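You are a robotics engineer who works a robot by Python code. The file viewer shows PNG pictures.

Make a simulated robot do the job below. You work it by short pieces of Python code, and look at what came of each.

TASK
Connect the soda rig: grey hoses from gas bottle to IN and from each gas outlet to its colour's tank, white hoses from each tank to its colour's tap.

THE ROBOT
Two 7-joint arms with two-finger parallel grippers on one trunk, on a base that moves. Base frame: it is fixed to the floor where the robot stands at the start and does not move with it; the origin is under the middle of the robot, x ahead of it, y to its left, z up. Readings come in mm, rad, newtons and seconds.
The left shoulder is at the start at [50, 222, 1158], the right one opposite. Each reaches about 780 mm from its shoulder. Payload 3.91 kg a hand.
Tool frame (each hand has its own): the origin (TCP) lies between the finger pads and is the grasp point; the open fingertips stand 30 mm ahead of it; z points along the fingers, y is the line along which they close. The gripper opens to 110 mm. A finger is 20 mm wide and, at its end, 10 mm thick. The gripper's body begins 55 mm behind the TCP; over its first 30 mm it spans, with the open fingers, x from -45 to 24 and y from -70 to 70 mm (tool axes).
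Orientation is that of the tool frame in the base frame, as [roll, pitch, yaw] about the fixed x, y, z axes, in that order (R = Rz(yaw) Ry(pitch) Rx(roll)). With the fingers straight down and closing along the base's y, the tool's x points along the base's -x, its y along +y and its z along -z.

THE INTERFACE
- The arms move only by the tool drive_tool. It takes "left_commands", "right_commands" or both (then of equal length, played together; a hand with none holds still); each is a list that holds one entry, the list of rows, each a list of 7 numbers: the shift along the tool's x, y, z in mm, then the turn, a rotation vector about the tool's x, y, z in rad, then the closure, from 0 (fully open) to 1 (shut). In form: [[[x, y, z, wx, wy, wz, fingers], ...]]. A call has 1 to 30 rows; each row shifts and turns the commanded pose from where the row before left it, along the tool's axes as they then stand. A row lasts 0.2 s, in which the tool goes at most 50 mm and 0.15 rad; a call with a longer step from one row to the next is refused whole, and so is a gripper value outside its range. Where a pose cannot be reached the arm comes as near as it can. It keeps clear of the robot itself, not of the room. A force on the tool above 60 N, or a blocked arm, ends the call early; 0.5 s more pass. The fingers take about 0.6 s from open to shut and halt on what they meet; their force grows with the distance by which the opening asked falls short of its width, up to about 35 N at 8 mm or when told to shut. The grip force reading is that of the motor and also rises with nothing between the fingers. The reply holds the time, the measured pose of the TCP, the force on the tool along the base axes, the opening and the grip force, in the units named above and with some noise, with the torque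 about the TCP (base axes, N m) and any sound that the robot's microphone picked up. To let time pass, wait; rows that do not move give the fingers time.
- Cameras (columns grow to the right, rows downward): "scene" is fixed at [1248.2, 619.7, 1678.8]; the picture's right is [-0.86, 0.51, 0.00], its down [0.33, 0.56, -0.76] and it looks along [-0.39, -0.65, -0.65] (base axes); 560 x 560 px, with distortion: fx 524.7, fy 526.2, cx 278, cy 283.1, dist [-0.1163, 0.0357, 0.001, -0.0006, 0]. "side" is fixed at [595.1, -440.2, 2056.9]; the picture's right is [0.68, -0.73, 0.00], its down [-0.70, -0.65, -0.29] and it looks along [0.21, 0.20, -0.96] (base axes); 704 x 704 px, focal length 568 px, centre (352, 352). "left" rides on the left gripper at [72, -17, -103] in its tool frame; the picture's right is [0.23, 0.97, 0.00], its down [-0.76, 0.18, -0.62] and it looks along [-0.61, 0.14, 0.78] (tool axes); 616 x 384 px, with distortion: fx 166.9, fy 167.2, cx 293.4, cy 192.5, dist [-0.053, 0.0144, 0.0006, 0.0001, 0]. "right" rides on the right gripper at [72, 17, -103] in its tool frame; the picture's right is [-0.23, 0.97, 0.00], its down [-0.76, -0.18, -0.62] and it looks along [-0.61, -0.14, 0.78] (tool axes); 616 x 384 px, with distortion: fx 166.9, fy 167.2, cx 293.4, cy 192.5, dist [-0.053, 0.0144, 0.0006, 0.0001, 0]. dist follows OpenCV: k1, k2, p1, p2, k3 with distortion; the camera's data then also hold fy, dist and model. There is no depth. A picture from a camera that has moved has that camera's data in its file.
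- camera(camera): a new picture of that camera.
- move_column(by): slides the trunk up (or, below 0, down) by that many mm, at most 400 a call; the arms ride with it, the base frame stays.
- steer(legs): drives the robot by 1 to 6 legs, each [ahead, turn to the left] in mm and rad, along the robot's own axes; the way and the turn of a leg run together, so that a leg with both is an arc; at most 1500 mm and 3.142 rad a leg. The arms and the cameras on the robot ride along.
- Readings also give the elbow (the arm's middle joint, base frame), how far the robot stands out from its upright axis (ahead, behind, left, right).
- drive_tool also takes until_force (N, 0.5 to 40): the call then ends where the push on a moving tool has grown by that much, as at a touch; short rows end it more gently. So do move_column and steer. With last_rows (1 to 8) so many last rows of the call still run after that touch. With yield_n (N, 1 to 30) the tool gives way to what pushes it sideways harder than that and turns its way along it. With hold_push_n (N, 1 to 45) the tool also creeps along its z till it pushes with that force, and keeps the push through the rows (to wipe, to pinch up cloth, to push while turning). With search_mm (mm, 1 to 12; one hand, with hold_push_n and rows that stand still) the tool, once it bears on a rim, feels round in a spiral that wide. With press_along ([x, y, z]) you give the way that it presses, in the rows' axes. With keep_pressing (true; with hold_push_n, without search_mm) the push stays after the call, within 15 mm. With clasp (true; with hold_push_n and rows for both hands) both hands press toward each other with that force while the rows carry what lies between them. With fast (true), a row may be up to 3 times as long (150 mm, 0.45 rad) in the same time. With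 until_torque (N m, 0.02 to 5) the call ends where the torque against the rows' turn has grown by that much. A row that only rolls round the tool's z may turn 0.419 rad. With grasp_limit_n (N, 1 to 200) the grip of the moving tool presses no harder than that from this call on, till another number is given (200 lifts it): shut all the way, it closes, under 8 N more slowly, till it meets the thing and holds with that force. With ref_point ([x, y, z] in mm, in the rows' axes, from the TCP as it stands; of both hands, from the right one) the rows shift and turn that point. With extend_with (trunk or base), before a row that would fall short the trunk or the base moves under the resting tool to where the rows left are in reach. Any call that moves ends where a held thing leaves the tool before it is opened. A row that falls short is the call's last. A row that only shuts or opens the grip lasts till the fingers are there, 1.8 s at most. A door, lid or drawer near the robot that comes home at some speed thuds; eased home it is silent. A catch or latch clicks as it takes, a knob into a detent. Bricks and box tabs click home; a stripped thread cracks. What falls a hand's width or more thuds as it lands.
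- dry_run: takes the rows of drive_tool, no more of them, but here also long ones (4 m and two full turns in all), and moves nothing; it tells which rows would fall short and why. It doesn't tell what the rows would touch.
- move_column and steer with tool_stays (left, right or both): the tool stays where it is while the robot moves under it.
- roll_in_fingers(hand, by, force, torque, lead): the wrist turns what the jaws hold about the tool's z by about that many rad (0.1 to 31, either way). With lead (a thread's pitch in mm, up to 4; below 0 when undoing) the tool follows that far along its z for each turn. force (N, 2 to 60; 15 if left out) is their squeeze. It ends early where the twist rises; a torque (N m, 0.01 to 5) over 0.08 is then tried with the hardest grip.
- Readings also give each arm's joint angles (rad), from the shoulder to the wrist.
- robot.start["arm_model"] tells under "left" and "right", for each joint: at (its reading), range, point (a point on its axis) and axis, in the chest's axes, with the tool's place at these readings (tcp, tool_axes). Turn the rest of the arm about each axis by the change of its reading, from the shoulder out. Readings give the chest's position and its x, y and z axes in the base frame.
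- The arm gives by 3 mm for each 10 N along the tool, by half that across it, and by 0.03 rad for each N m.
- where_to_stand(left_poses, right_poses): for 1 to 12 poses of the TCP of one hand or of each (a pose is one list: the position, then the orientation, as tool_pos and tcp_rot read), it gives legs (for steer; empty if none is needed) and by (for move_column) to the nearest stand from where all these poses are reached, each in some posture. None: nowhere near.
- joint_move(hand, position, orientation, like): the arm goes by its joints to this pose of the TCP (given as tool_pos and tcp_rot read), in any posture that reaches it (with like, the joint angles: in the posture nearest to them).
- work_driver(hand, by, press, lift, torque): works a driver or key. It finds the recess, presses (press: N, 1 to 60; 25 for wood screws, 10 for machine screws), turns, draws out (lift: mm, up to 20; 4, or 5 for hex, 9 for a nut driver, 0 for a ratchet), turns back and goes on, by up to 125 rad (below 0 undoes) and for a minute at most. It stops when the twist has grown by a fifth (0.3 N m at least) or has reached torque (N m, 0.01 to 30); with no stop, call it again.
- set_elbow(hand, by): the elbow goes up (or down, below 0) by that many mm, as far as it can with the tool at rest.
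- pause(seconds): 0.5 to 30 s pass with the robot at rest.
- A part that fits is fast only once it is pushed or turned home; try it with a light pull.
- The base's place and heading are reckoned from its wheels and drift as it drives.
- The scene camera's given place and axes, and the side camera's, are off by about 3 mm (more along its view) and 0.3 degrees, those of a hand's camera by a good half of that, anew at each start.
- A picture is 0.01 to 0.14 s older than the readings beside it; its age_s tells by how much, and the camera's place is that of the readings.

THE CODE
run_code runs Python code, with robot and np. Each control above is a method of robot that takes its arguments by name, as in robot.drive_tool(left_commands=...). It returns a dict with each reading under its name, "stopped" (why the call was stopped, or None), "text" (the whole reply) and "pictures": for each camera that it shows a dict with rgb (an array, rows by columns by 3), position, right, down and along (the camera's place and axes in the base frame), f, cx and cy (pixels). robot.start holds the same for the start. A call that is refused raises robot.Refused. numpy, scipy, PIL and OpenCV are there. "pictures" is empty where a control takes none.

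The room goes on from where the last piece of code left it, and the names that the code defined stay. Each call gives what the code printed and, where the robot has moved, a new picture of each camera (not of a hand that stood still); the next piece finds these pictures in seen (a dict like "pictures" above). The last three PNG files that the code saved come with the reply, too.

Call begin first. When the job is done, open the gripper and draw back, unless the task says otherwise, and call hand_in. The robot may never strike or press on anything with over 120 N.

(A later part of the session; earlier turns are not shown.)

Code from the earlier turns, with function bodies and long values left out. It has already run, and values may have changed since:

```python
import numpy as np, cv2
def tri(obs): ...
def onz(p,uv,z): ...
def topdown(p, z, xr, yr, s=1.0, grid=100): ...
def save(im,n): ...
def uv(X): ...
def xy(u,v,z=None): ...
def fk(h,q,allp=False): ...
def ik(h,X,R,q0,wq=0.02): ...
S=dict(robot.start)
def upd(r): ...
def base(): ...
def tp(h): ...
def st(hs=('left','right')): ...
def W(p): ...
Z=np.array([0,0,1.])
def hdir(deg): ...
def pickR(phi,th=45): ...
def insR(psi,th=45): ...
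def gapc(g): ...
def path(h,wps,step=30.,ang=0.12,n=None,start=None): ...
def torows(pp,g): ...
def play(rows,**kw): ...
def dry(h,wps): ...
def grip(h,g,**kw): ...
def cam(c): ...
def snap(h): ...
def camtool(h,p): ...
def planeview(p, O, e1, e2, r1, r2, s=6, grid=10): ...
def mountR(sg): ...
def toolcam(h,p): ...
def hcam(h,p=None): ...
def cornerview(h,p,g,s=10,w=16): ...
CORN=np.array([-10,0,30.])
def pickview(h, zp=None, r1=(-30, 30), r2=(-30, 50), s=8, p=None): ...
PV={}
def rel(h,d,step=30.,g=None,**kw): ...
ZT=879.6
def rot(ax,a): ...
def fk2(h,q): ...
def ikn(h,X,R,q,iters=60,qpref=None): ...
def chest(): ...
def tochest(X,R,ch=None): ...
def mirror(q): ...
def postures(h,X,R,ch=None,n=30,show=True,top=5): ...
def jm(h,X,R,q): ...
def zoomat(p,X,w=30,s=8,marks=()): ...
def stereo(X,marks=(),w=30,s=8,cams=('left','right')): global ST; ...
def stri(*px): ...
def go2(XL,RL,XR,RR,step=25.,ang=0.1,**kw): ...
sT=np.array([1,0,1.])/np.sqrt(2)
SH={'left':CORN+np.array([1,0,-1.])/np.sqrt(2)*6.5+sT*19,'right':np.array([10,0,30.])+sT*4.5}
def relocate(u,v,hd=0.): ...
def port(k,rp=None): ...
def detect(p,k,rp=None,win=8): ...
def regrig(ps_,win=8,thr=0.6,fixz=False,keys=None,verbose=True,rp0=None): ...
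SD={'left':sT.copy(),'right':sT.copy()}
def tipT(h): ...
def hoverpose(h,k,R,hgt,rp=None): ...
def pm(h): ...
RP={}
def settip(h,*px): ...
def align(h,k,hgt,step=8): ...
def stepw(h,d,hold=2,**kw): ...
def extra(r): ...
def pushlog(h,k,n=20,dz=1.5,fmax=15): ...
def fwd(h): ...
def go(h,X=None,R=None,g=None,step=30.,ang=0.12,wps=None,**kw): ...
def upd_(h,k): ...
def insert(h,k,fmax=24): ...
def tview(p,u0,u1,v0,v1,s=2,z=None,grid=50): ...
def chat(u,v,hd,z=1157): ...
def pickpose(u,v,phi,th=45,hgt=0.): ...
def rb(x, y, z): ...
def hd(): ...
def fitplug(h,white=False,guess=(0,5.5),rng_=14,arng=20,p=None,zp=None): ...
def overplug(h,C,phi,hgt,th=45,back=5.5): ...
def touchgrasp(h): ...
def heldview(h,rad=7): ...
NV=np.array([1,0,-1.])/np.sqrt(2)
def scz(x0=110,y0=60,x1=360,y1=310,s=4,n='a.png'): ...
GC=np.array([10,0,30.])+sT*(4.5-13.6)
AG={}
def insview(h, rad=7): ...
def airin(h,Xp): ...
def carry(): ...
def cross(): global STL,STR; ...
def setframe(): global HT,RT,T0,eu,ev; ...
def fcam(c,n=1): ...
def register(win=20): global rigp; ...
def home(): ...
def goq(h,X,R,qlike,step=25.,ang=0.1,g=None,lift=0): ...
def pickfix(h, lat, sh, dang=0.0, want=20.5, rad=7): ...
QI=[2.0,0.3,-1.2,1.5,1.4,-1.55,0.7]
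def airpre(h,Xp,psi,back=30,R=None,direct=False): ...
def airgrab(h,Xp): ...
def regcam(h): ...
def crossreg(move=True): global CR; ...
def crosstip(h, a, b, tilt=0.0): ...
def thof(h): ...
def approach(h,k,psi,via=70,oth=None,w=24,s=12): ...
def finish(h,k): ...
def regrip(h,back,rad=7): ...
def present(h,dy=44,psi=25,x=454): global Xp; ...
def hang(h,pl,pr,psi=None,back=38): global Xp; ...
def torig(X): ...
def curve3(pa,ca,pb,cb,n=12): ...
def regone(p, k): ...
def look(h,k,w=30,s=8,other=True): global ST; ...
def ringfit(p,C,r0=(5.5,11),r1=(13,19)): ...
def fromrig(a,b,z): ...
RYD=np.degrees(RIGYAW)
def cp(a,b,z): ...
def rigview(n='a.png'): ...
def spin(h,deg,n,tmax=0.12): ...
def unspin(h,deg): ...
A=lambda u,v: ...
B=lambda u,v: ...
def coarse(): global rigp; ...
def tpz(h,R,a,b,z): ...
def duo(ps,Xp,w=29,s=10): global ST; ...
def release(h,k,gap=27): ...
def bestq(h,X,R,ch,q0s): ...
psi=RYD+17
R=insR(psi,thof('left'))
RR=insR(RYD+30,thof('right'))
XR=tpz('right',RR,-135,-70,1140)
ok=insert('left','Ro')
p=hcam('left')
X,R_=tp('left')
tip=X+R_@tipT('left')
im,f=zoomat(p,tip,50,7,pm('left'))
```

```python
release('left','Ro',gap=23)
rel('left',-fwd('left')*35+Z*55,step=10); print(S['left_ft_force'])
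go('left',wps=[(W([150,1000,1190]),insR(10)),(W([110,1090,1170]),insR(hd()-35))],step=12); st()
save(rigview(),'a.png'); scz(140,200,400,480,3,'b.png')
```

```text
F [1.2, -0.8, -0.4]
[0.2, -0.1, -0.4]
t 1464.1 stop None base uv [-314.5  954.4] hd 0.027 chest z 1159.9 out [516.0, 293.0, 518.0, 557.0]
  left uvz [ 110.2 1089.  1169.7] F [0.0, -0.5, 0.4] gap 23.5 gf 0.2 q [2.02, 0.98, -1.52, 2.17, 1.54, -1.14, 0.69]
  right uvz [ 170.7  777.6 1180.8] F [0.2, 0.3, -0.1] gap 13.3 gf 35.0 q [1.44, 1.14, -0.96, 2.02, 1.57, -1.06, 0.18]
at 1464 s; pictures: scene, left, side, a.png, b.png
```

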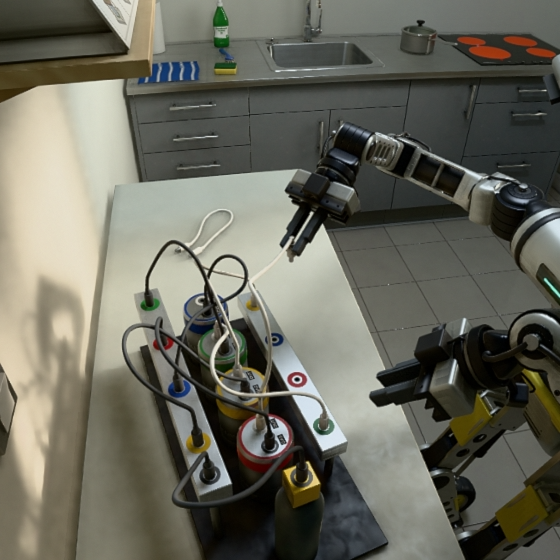

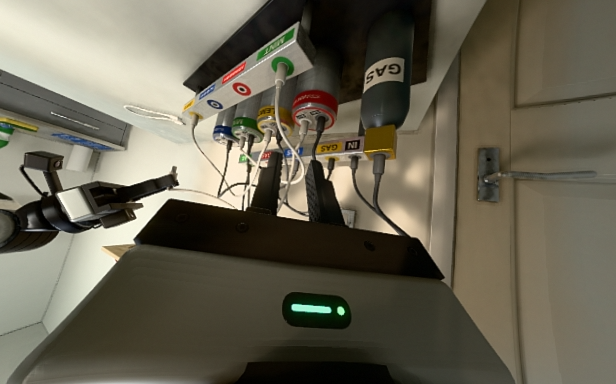

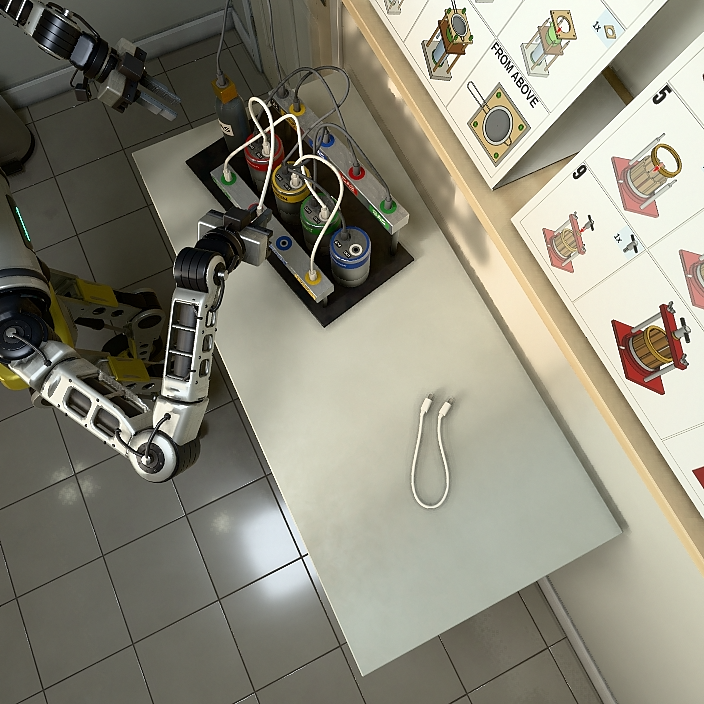

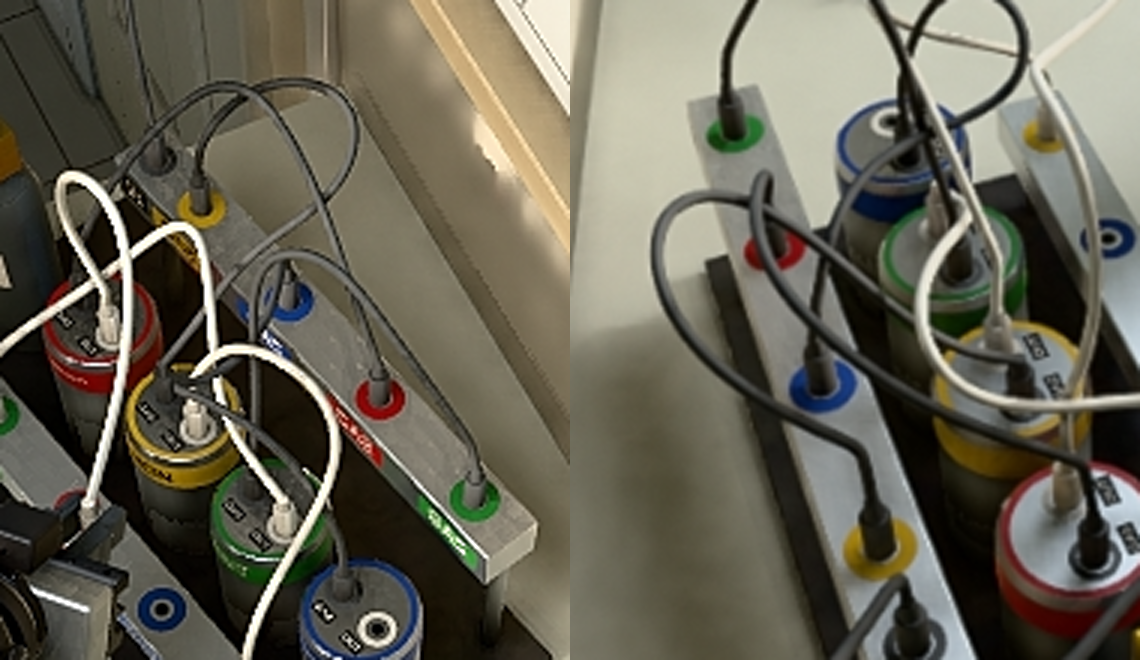

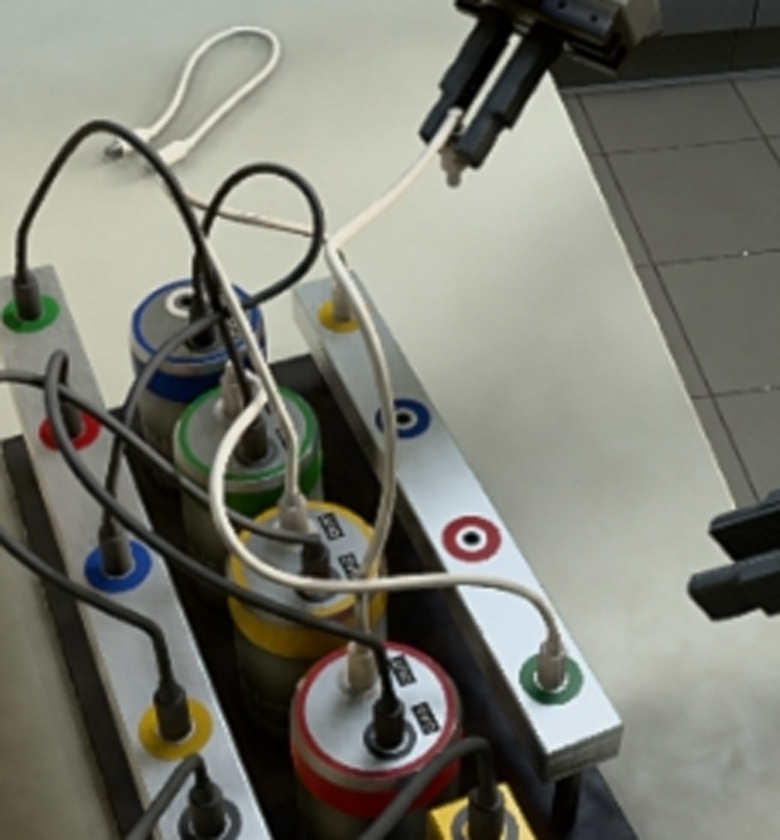

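```python
go('left',W([100,1070,1110]),insR(hd()-45),step=15)
approach('right','tR',RYD+15,via=90)
scz(140,200,400,480,3,'b.png')
```

```text
tip-port fwd 1.5 left -0.1 up 31.1  rig [ 302.4  886.6 1015.8] ['tR', 'tB']
tip-port fwd 0.4 left -0.9 up 8.0  rig [ 301.3  886.2 1015.9] ['tR', 'tB']
   other [ 300.9  885.8 1015.7] ['tR']
t 1470.0 stop None base uv [-314.5  954.4] hd 0.027 chest z 1156.1 out [528.0, 293.0, 521.0, 476.0]
  left uvz [  98.9 1069.7 1110.1] F [-0.5, -1.2, 0.9] gap 23.5 gf 0.1 q [1.9, 1.0, -1.59, 2.25, 1.48, -0.98, 0.57]
  right uvz [ 178.6  904.  1035.8] F [-0.4, -0.5, 0.4] gap 13.3 gf 35.4 q [1.26, 0.75, -1.29, 2.15, 0.61, -1.14, 1.02]
at 1470 s; pictures: scene, right, left, side, a.png, b.png
```

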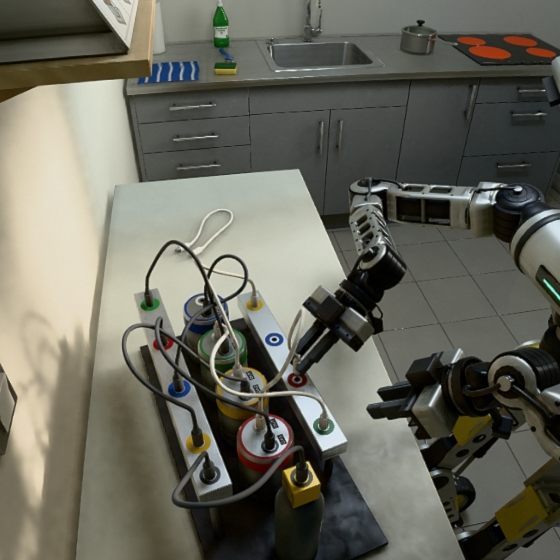

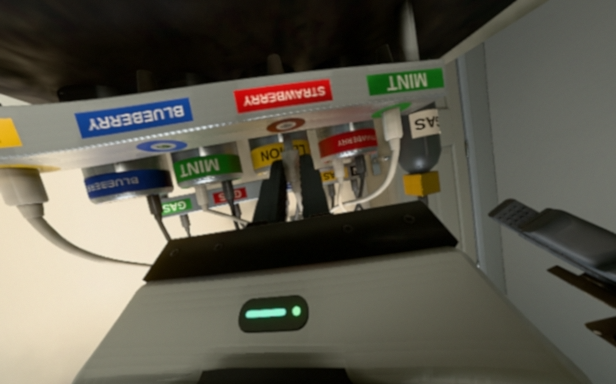

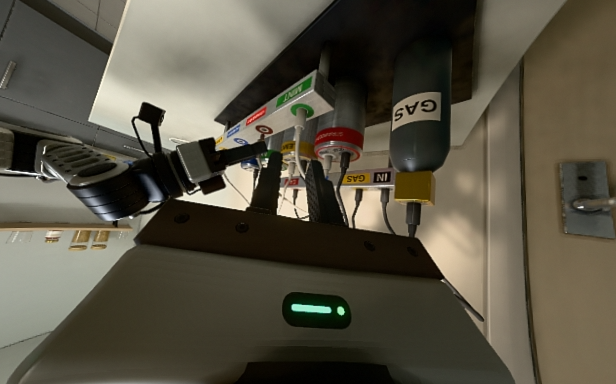

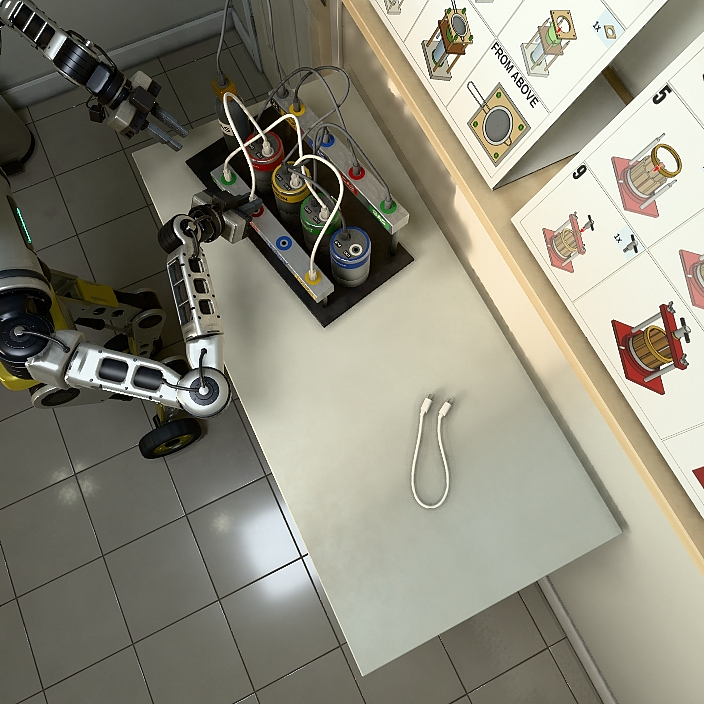

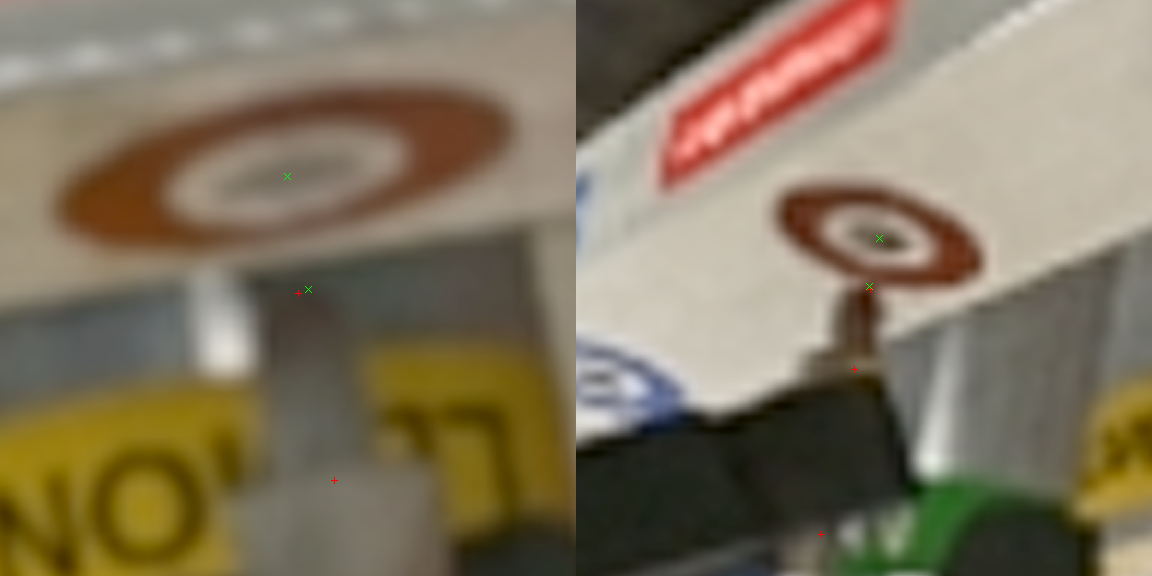

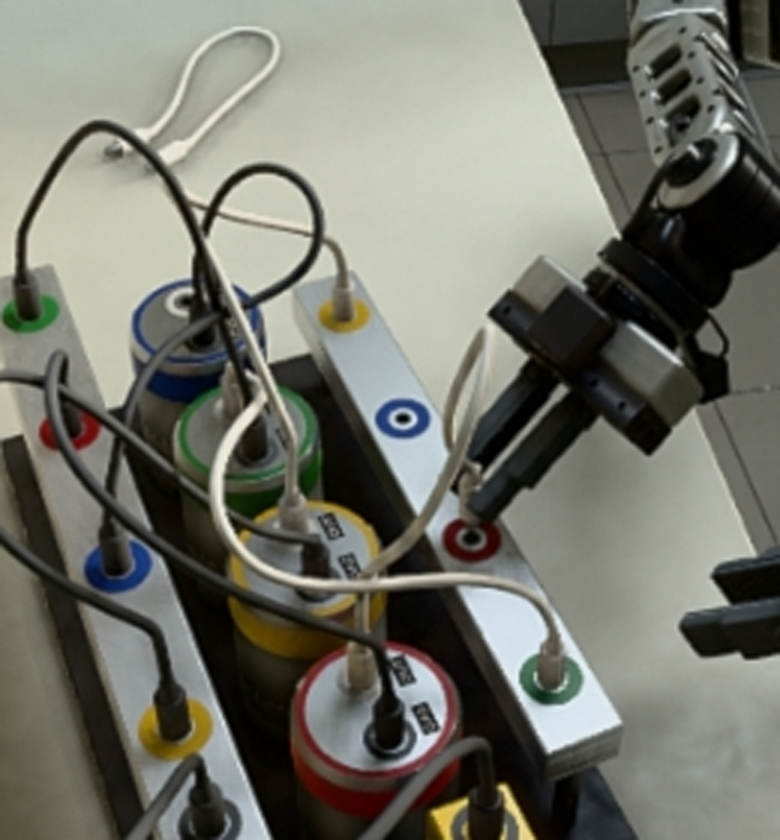

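```python
RP['right'][:3]+=fwd('right')*0.9
align('right','tR',3.5,step=3)
ok=insert('right','tR'); print(ok)
if ok:
    release('right','tR',gap=28)
    rel('right',-fwd('right')*45+Z*90,step=15)
    go2(rb(420,130,1250),insR(hd()-15),rb(420,-150,1250),insR(hd()+15),step=20)
st(); save(rigview(),'a.png'); scz(140,220,400,480,4,'b.png')
```

```text
3:0 0:0 -1:0 -2:0 -2:2 -4:4 -5:5 -6:4 -7:6 -7:7 -8:9 -9:10 -10:12 -12:10['heard: snap'] -13:10 -13:12 -13:16
pull -13:8 -13:6 -14:3 -14:1 -14:-4 HOLDS
True
F [-1.0, -1.6, 0.0]
t 1493.6 stop None base uv [-314.5  954.4] hd 0.027 chest z 1157.7 out [455.0, 293.0, 489.0, 497.0]
  left uvz [ 101.4 1098.7 1248.4] F [1.0, 0.3, -0.2] gap 23.5 gf 0.0 q [2.25, 0.83, -1.49, 2.06, 1.6, -1.44, 1.03]
  right uvz [ 109.9  813.6 1249.2] F [0.4, 0.6, 0.2] gap 28.5 gf 0.0 q [1.83, 0.81, -0.99, 2.08, 1.44, -1.73, 0.96]
at 1494 s; pictures: scene, right, left, side, a.png, b.png
```

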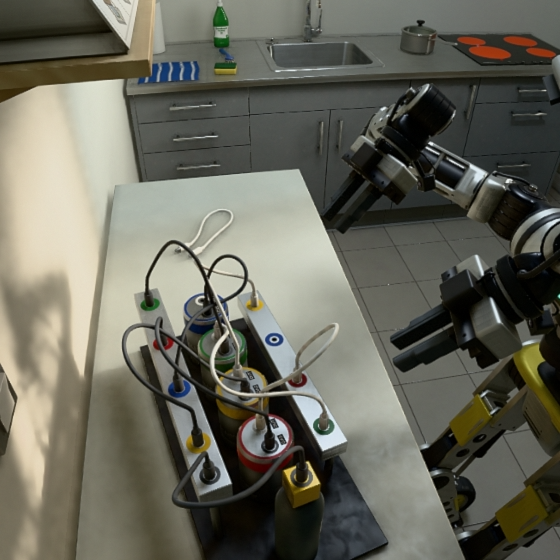

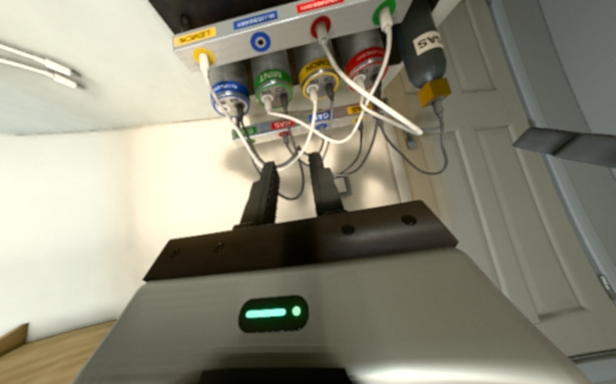

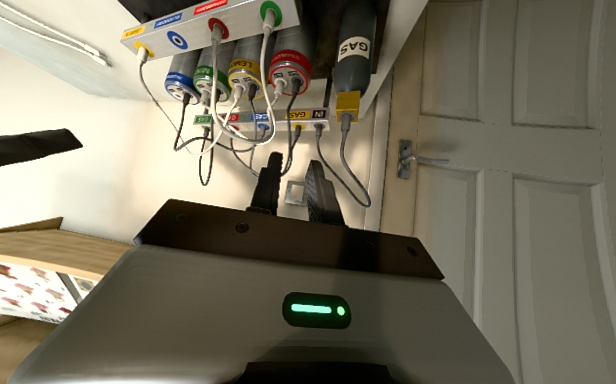

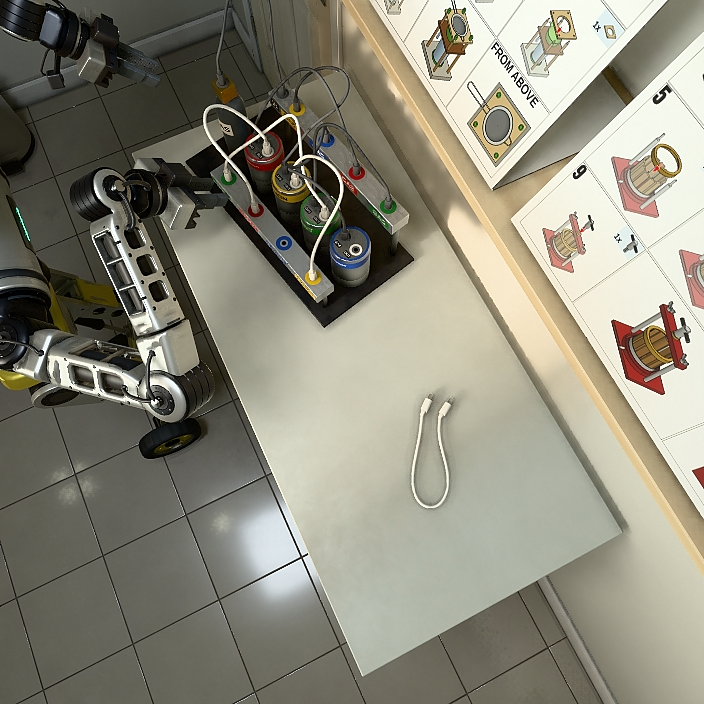

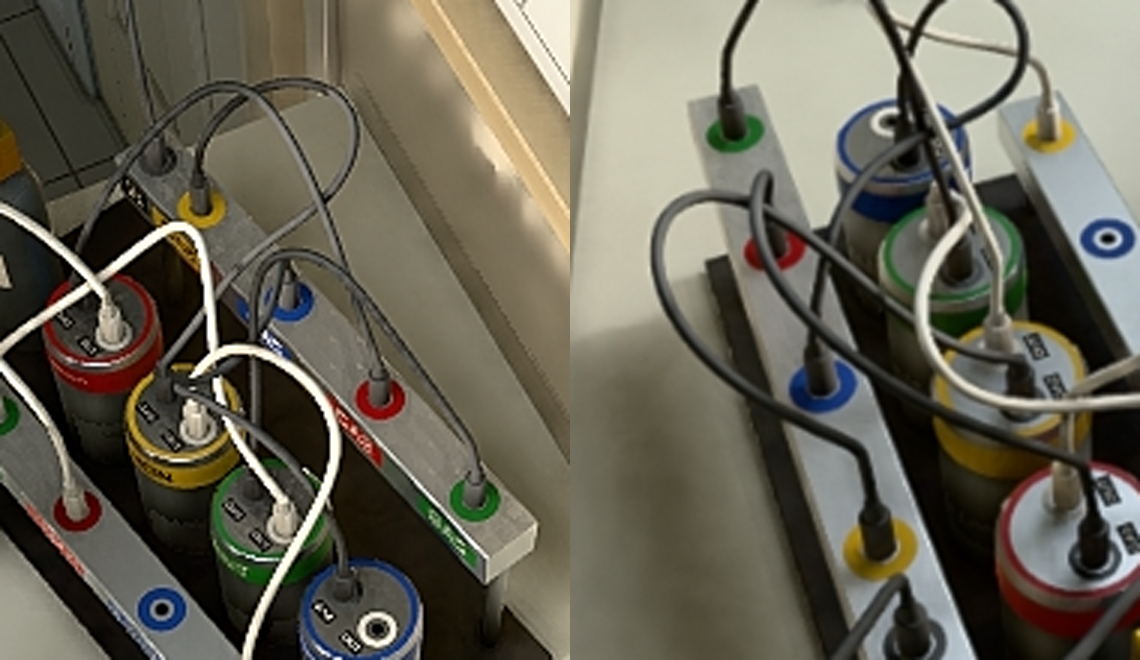

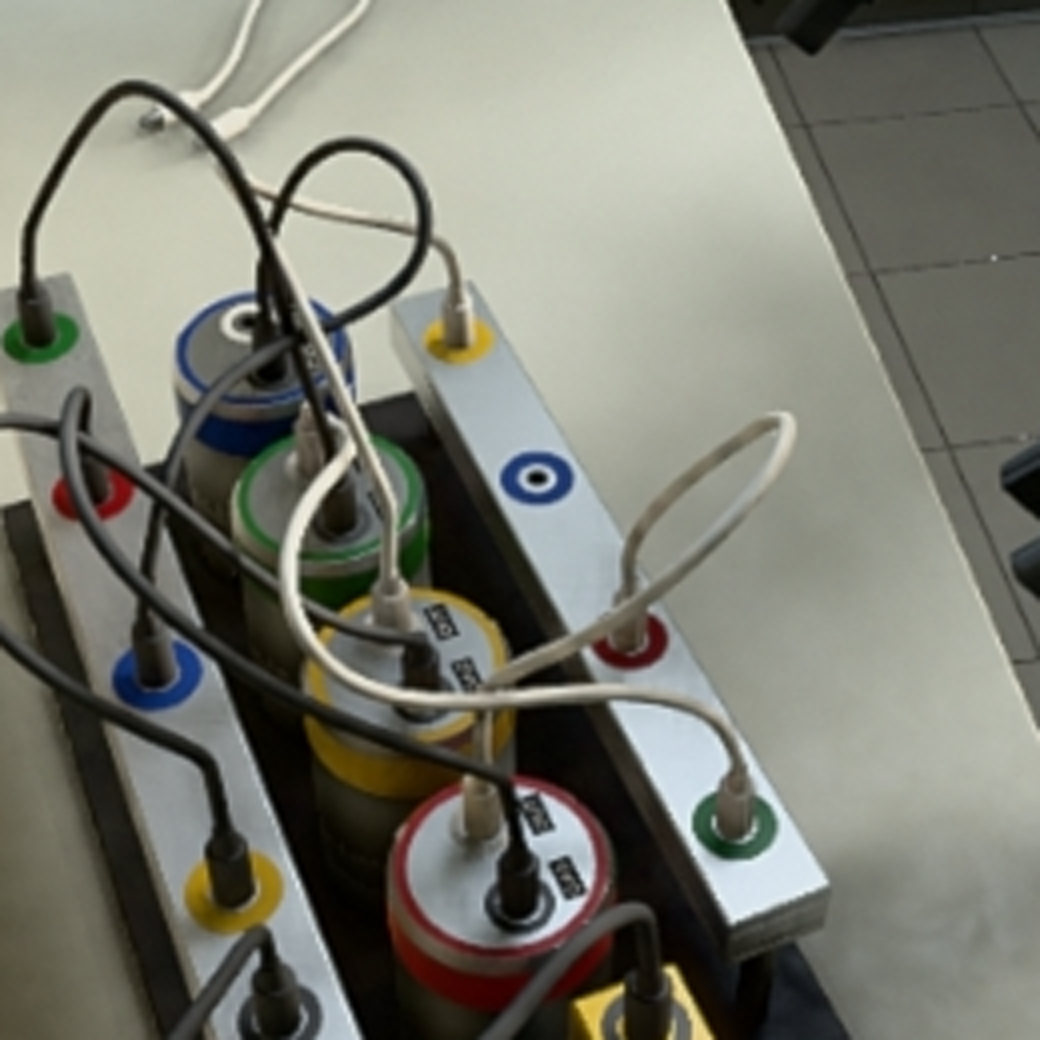

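```python
save(tview(fcam('side',4),300,420,330,450,6),'a.png')
print([ (k,uv(np.array(S[k]))) for k in S if 'elbow' in k], uv(np.zeros(3)))
X,R=pickpose(377,372,33,hgt=5)
for v,hh in [(450,0),(450,15),(350,15),(350,0),(250,15)]:
    o=bestq('right',X,R,chat(-315,v,hh),[[1.2,0.9,-1.2,1.2,1.9,-0.9,2.2],[1.2,0.6,-0.8,1.0,1.2,-0.9,2.5]])
    print(v,hh,None if o is None else (round(o[0],2),np.round(o[1],2).tolist()))
X,R=pickpose(345,396,33,hgt=5)
for v,hh in [(250,-15),(150,0),(250,0)]:
    print(v,hh); postures('left',X,R,chat(-315,v,hh),n=8,top=1)
```

```text
[('left_elbow', array([-112.2, 1393.7, 1293.9])), ('right_elbow', array([ -47.8,  535.7, 1224.3]))] [-474.1  398.7    0. ]
450 0 (np.float64(0.02), [0.96, 0.21, -0.67, 1.04, 0.78, -1.0, 2.98])
450 15 (np.float64(0.02), [0.65, 0.4, -0.22, 1.41, 0.62, -1.2, 2.98])
350 15 (np.float64(0.02), [0.72, 0.08, -0.16, 1.3, 0.31, -1.22, 2.98])
350 0 (np.float64(0.02), [0.96, -0.12, -0.46, 0.87, 0.43, -1.01, 2.98])
250 15 (np.float64(0.02), [0.83, -0.22, -0.05, 1.04, 0.01, -1.11, 2.98])
250 -15
  marg 0.34 [0.89, 0.53, -0.87, 1.47, 0.16, -1.67, -1.76] elbow [ 32.1 529.7 999.9]
150 0
  marg 0.74 [1.41, 0.49, -1.67, 1.26, 0.68, -1.27, -1.57] elbow [   2.4  495.9 1110.5]
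250 0
  marg 0.60 [1.34, 0.23, -1.55, 1.11, 0.59, -1.4, -1.55] elbow [  21.3  521.2 1089.2]
at 1494 s; pictures: a.png
```

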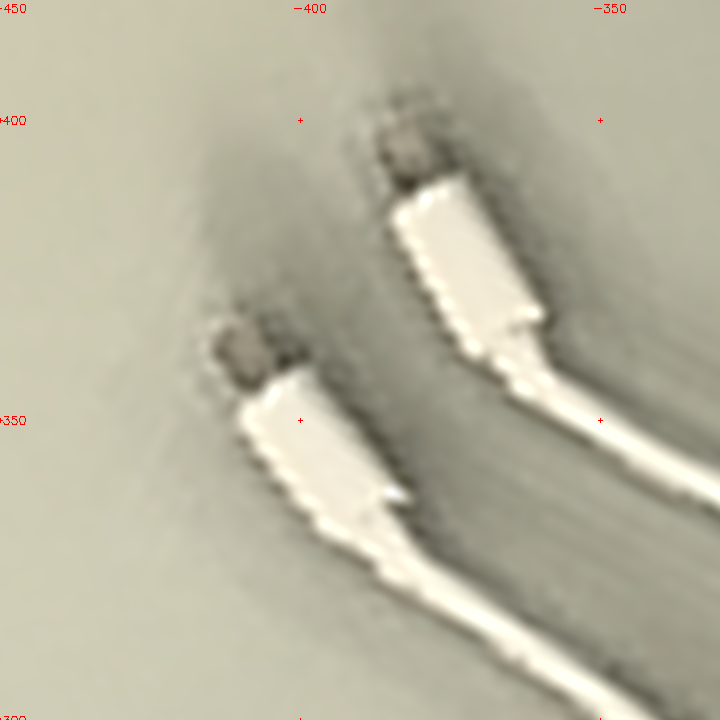

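```python
ps=fcam('scene',1); print('counter foot',uv(onz(ps,(350,218),0)),uv(onz(ps,(500,205),0)))
upd(robot.steer(legs=[[-100,0]]))
relocate(-320,220,0.); st()
X,R=pickpose(344,396,37,hgt=25)
goq('left',X+Z*130,R,[1.5,0.4,-1.55,1.2,0.7,-1.4,-1.5],g=gapc(32),step=20,ang=0.08); st(['left'])
go('left',X,R,step=20); st(['left'])
save(pickview('left',zp=ZT+7,r1=(-50,50),r2=(-35,60),s=6),'a.png')
```

```text
counter foot [-533.4 -969.9    0. ] [-1494.3  -959.1     0. ]
t 1506.2 stop None base uv [-341.9  226.6] hd -0.003 chest z 1158.3 out [455.0, 293.0, 489.0, 497.0]
  left uvz [  80.2  353.5 1250. ] F [-0.4, 0.2, 0.5] gap 23.5 gf 0.0 q [2.25, 0.83, -1.49, 2.06, 1.59, -1.44, 1.04]
  right uvz [  79.7   71.  1249.2] F [-0.1, -0.1, 0.7] gap 28.5 gf 0.0 q [1.83, 0.81, -0.99, 2.08, 1.44, -1.74, 0.96]
t 1514.4 stop None base uv [-342.   226.6] hd -0.003 chest z 1158.2 out [708.0, 293.0, 327.0, 497.0]
  left uvz [ 328.   384.2 1060.3] F [-0.3, -0.3, -0.6] gap 32.3 gf 0.1 q [1.87, 0.16, -2.05, 1.0, 1.26, -1.3, -1.59]
t 1516.2 stop None base uv [-342.   226.6] hd -0.003 chest z 1157.3 out [708.0, 293.0, 318.0, 496.0]
  left uvz [329.  385.2 934.4] F [-0.7, 0.0, 1.2] gap 32.3 gf 0.1 q [1.65, 0.13, -2.14, 0.95, 1.13, -1.16, -1.42]
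at 1516 s; pictures: scene, right, left, side, a.png
```

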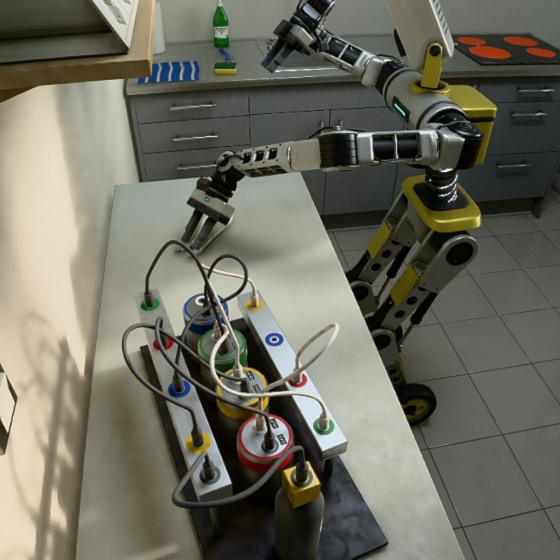

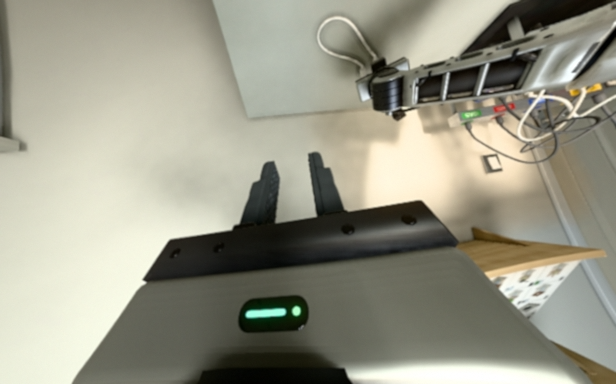

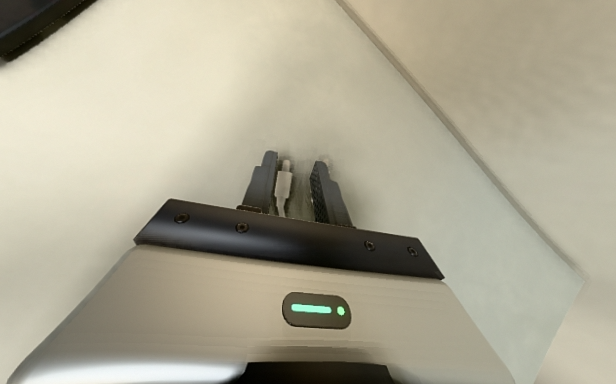

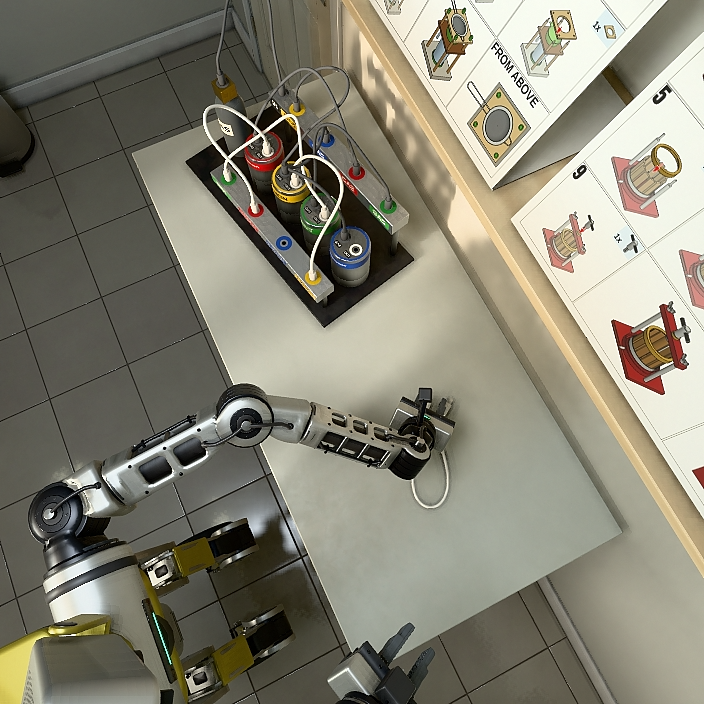

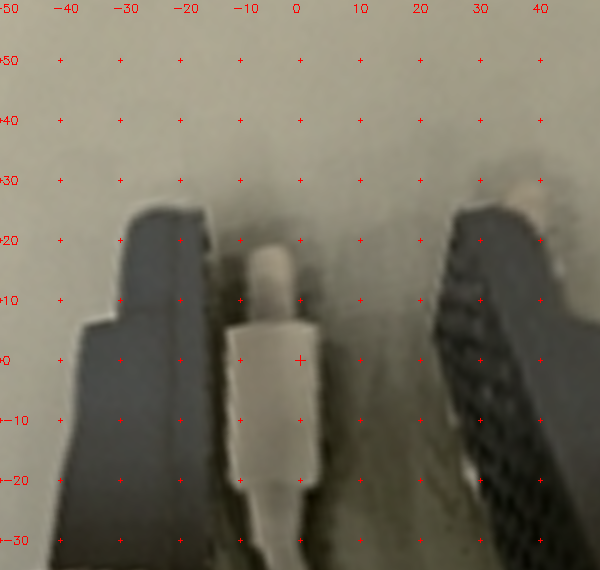

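```python
O,e1,sd=PV['left']; rel('left',e1*-4.5-sd*14,step=10)
pickfix('left',-4.6,6.5,1,want=21.3,rad=7); st(['left'])
```

```text
touch corner z 880.4 [-0.7, -0.3, 0.6]
gap 12.7 [-0.5, -0.1, -0.7]
t 1523.2 stop None base uv [-342.   226.6] hd -0.003 chest z 1162.0 out [688.0, 293.0, 321.0, 497.0]
  left uvz [315.4 378.2 937.4] F [0.2, -0.1, -0.3] gap 12.7 gf 34.9 q [1.67, 0.14, -2.13, 1.03, 1.11, -1.2, -1.36]
at 1523 s; pictures: scene, left, side, a.png
```

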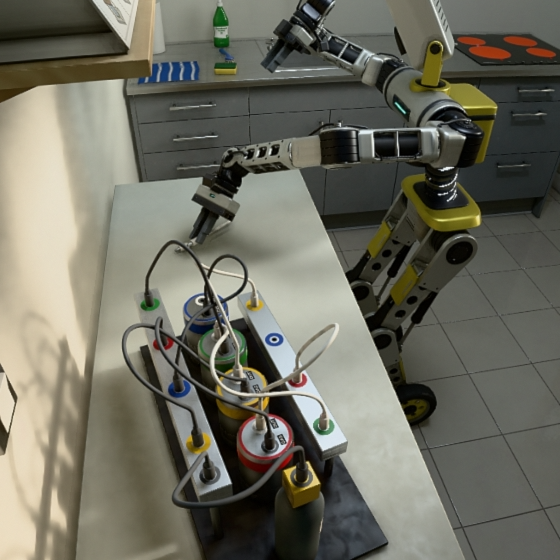

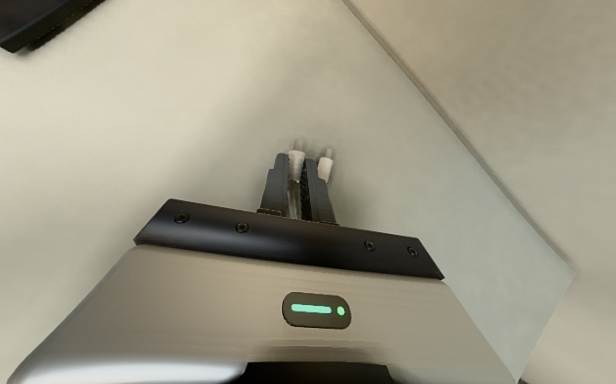

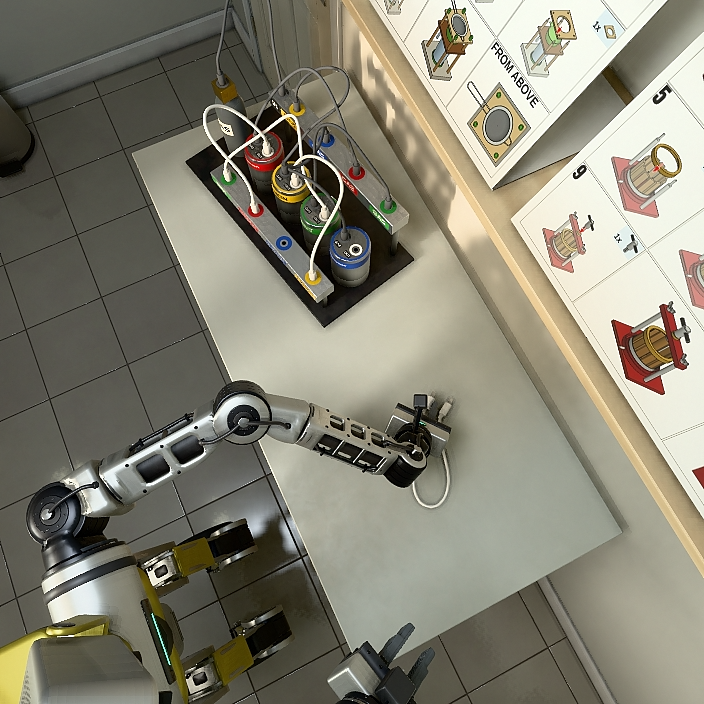

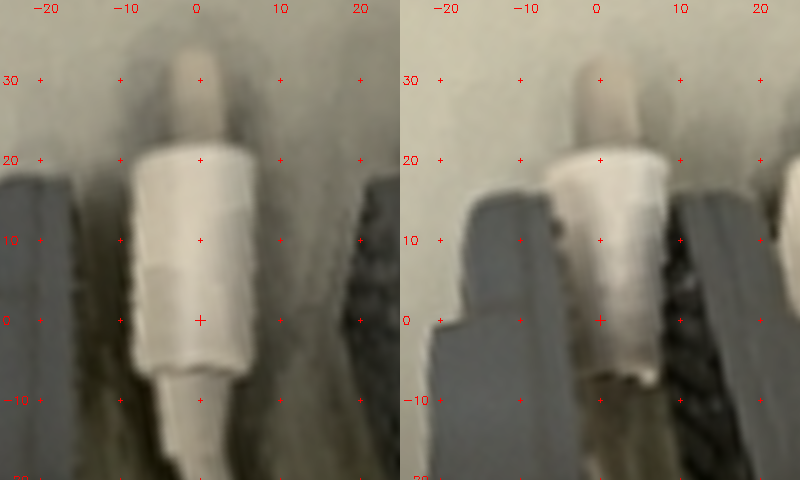

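```python
SH['left']=CORN+NV*6.5+sT*(21.3-1.8); SD['left']=sT.copy()
X,R=tp('left')
go('right',rb(430,-220,1120),insR(hd()+30),g=gapc(50),step=20)
go('left',W([270,350,1120]),pickR(25),step=10)
goq('left',W([190,310,1300]),insR(hd()-25),QI,step=10,ang=0.05); st(['left'])
go('left',rb(450,50,1385),insR(hd()-25),step=8)
go('right',rb(420,-150,1110),insR(hd()+30),step=15)
upd(robot.pause(seconds=20)); st()
scz(150,0,400,250,3,'a.png')
```

```text
t 1541.9 stop None base uv [-342.   226.6] hd -0.003 chest z 1160.4 out [564.0, 293.0, 424.0, 571.0]
  left uvz [ 191.2  309.9 1299.1] F [0.6, 0.4, -0.5] gap 12.8 gf 35.2 q [2.18, 0.55, -1.52, 1.48, 1.66, -1.31, 0.57]
t 1567.2 stop None base uv [-342.   226.6] hd -0.003 chest z 1163.1 out [481.0, 293.0, 401.0, 538.0]
  left uvz [ 107.   274.8 1384.6] F [-0.7, -0.1, -0.2] gap 12.8 gf 35.3 q [2.38, 0.46, -1.43, 1.46, 1.77, -1.49, 0.71]
  right uvz [  77.6   74.2 1110.5] F [0.3, 0.7, -0.4] gap 50.4 gf 0.1 q [1.4, 1.06, -1.04, 2.33, 1.25, -1.32, 0.74]
at 1567 s; pictures: scene, right, left, side, a.png
```

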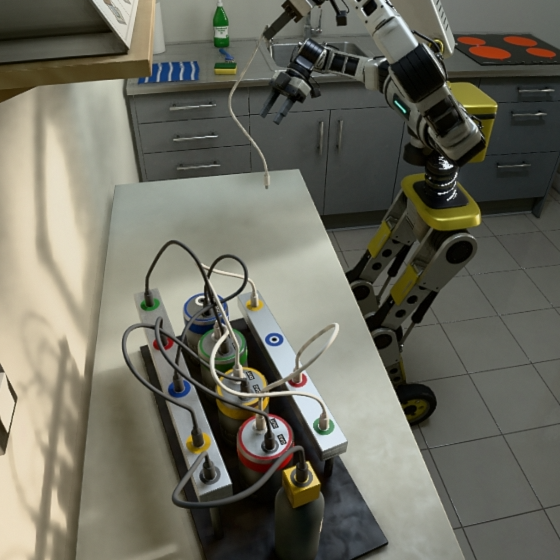

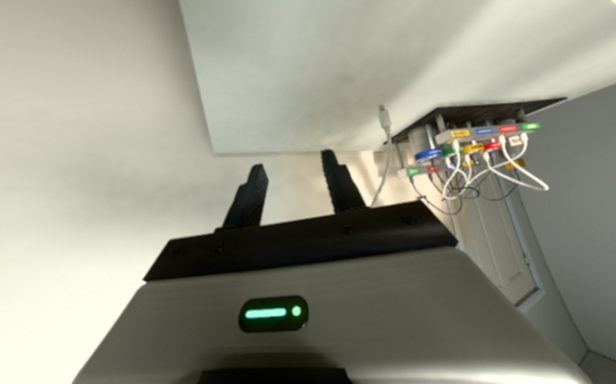

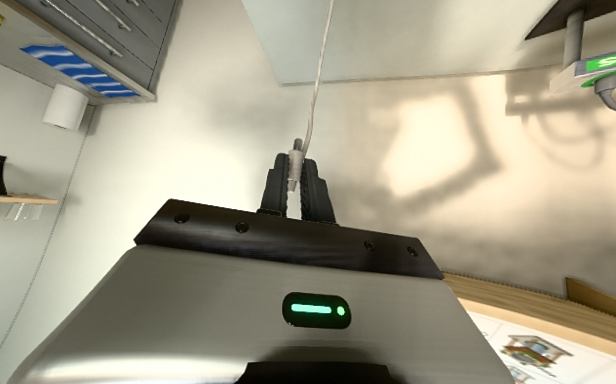

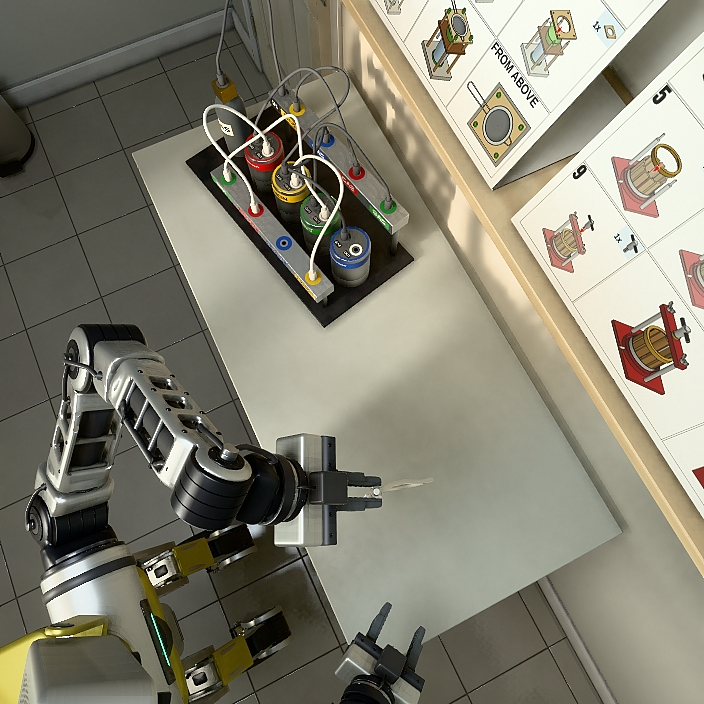

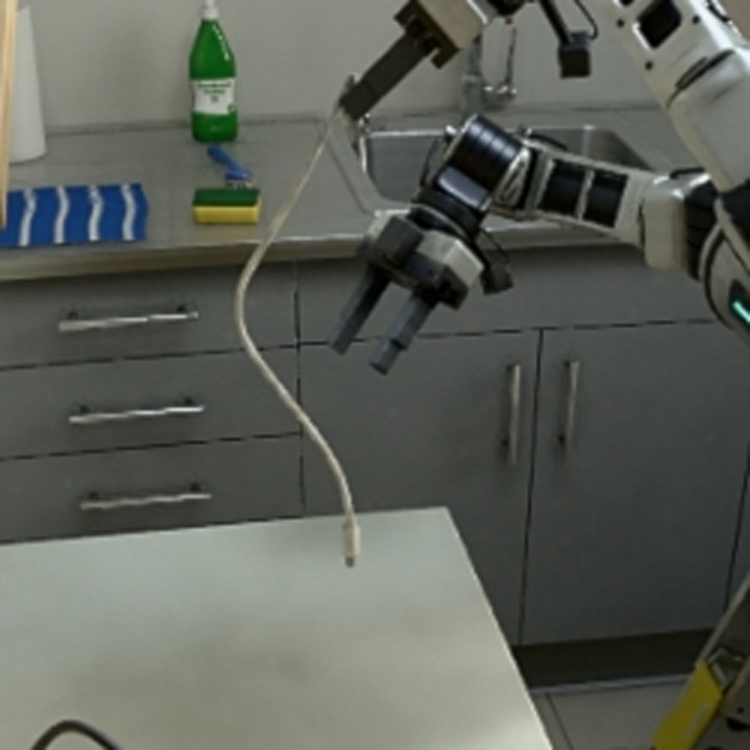

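```python
p0=hcam('right')
Xp,e=tri([(p0,(384.5,119)),(fcam('scene',1),(266.7,180))]); print(uv(Xp),e)
psi=hd()+30; R=insR(psi); AG['right']=R; Xg=Xp-R@GC
go('right',wps=[(Xg-hdir(psi)*100+Z*10,R),(Xg-hdir(psi)*50,R)],step=15); upd(robot.pause(seconds=1))
p1=hcam('right')
save(duo([p0,p1],Xp,w=34,s=8),'a.png'); st()
```

```text
[ 141.4  280.6 1004.1] [np.float64(3.1894870555746397), np.float64(3.189487055574569)]
t 1572.1 stop None base uv [-342.   226.6] hd -0.003 chest z 1160.9 out [481.0, 293.0, 400.0, 385.0]
  left uvz [ 107.   274.8 1384.6] F [-0.5, 0.0, -0.9] gap 12.8 gf 35.1 q [2.39, 0.45, -1.43, 1.44, 1.78, -1.5, 0.7]
  right uvz [  86.2  250.2 1021.6] F [0.0, 0.1, 1.0] gap 50.4 gf 0.1 q [1.34, 0.42, -1.37, 2.14, 0.73, -1.44, 1.13]
at 1572 s; pictures: scene, right, side, a.png
```

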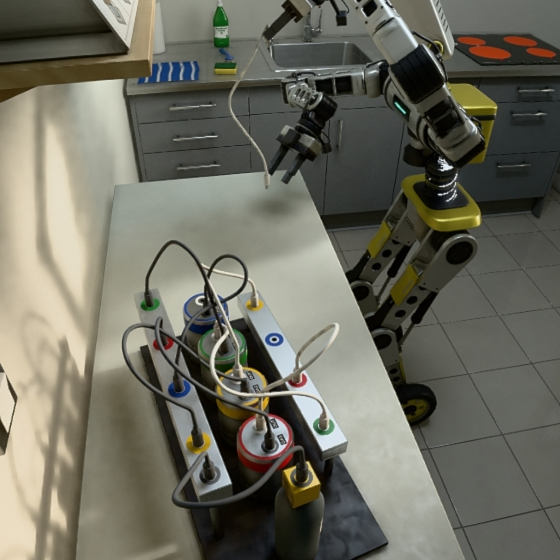

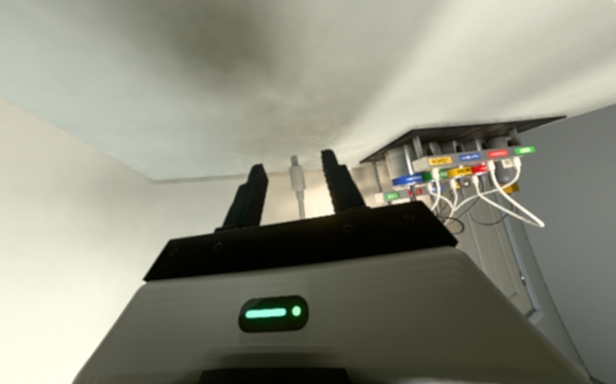

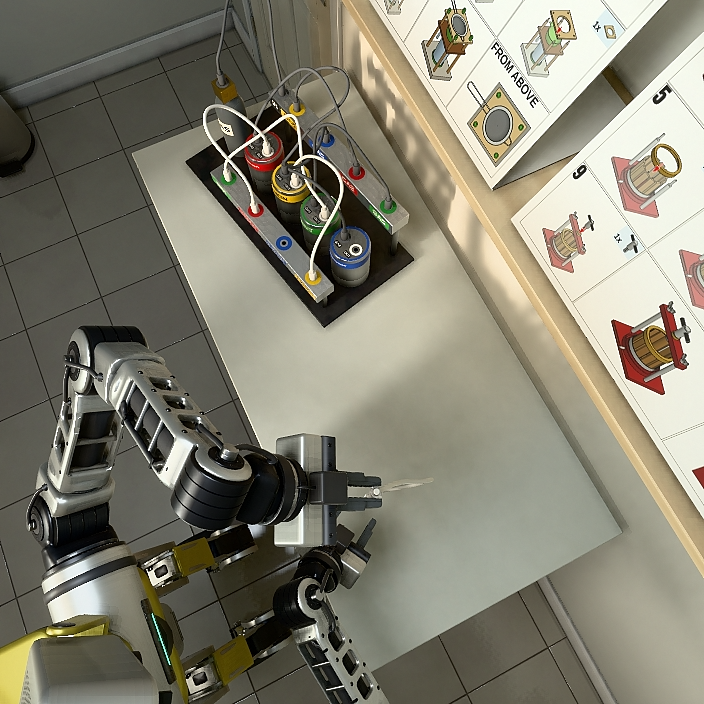

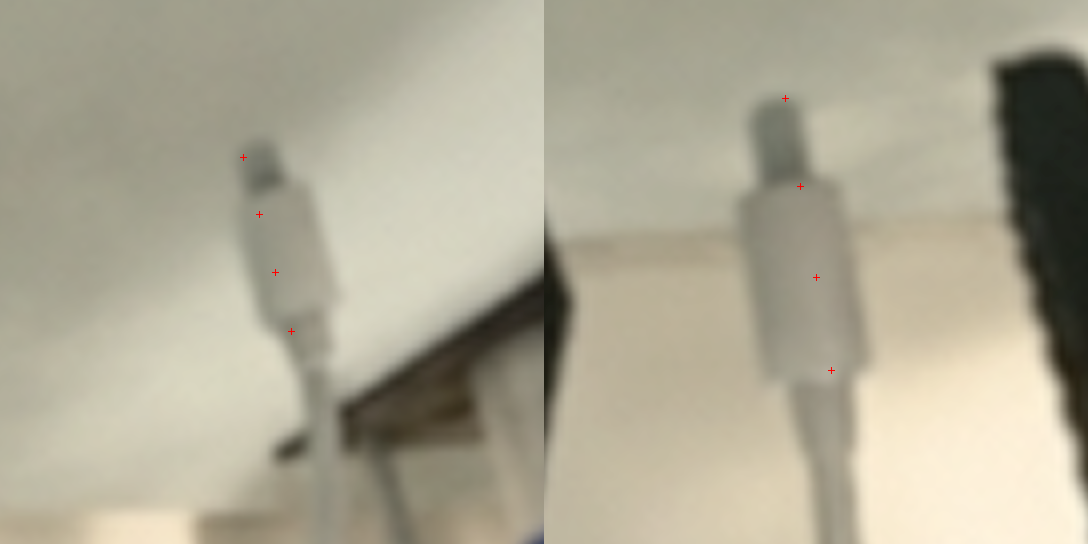

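```python
Xp,e=stri((287,256),(803,283)); Xt,e2=stri((256,139),(775,99)); Xb,e3=stri((304,314),(819,375))
print(uv(Xp),np.round(e,1),Xt-Xp,Xb-Xp)
airgrab('right',Xp); st()
```

```text
[ 133.8  274.9 1006.1] [0.5 0.5] [  0.3   0.3 -26.5] [-0.2  0.1 12.9]
gap 13.1
t 1575.5 stop None base uv [-342.   226.6] hd -0.003 chest z 1160.9 out [496.0, 293.0, 400.0, 365.0]
  left uvz [ 107.   274.8 1384.6] F [0.1, 0.0, -0.2] gap 12.8 gf 35.1 q [2.39, 0.45, -1.43, 1.44, 1.78, -1.5, 0.7]
  right uvz [ 122.8  267.6 1025.2] F [-0.8, 0.1, -0.5] gap 13.1 gf 35.0 q [1.35, 0.35, -1.36, 1.97, 0.75, -1.38, 1.06]
at 1575 s; pictures: scene, right, side, b.png
```

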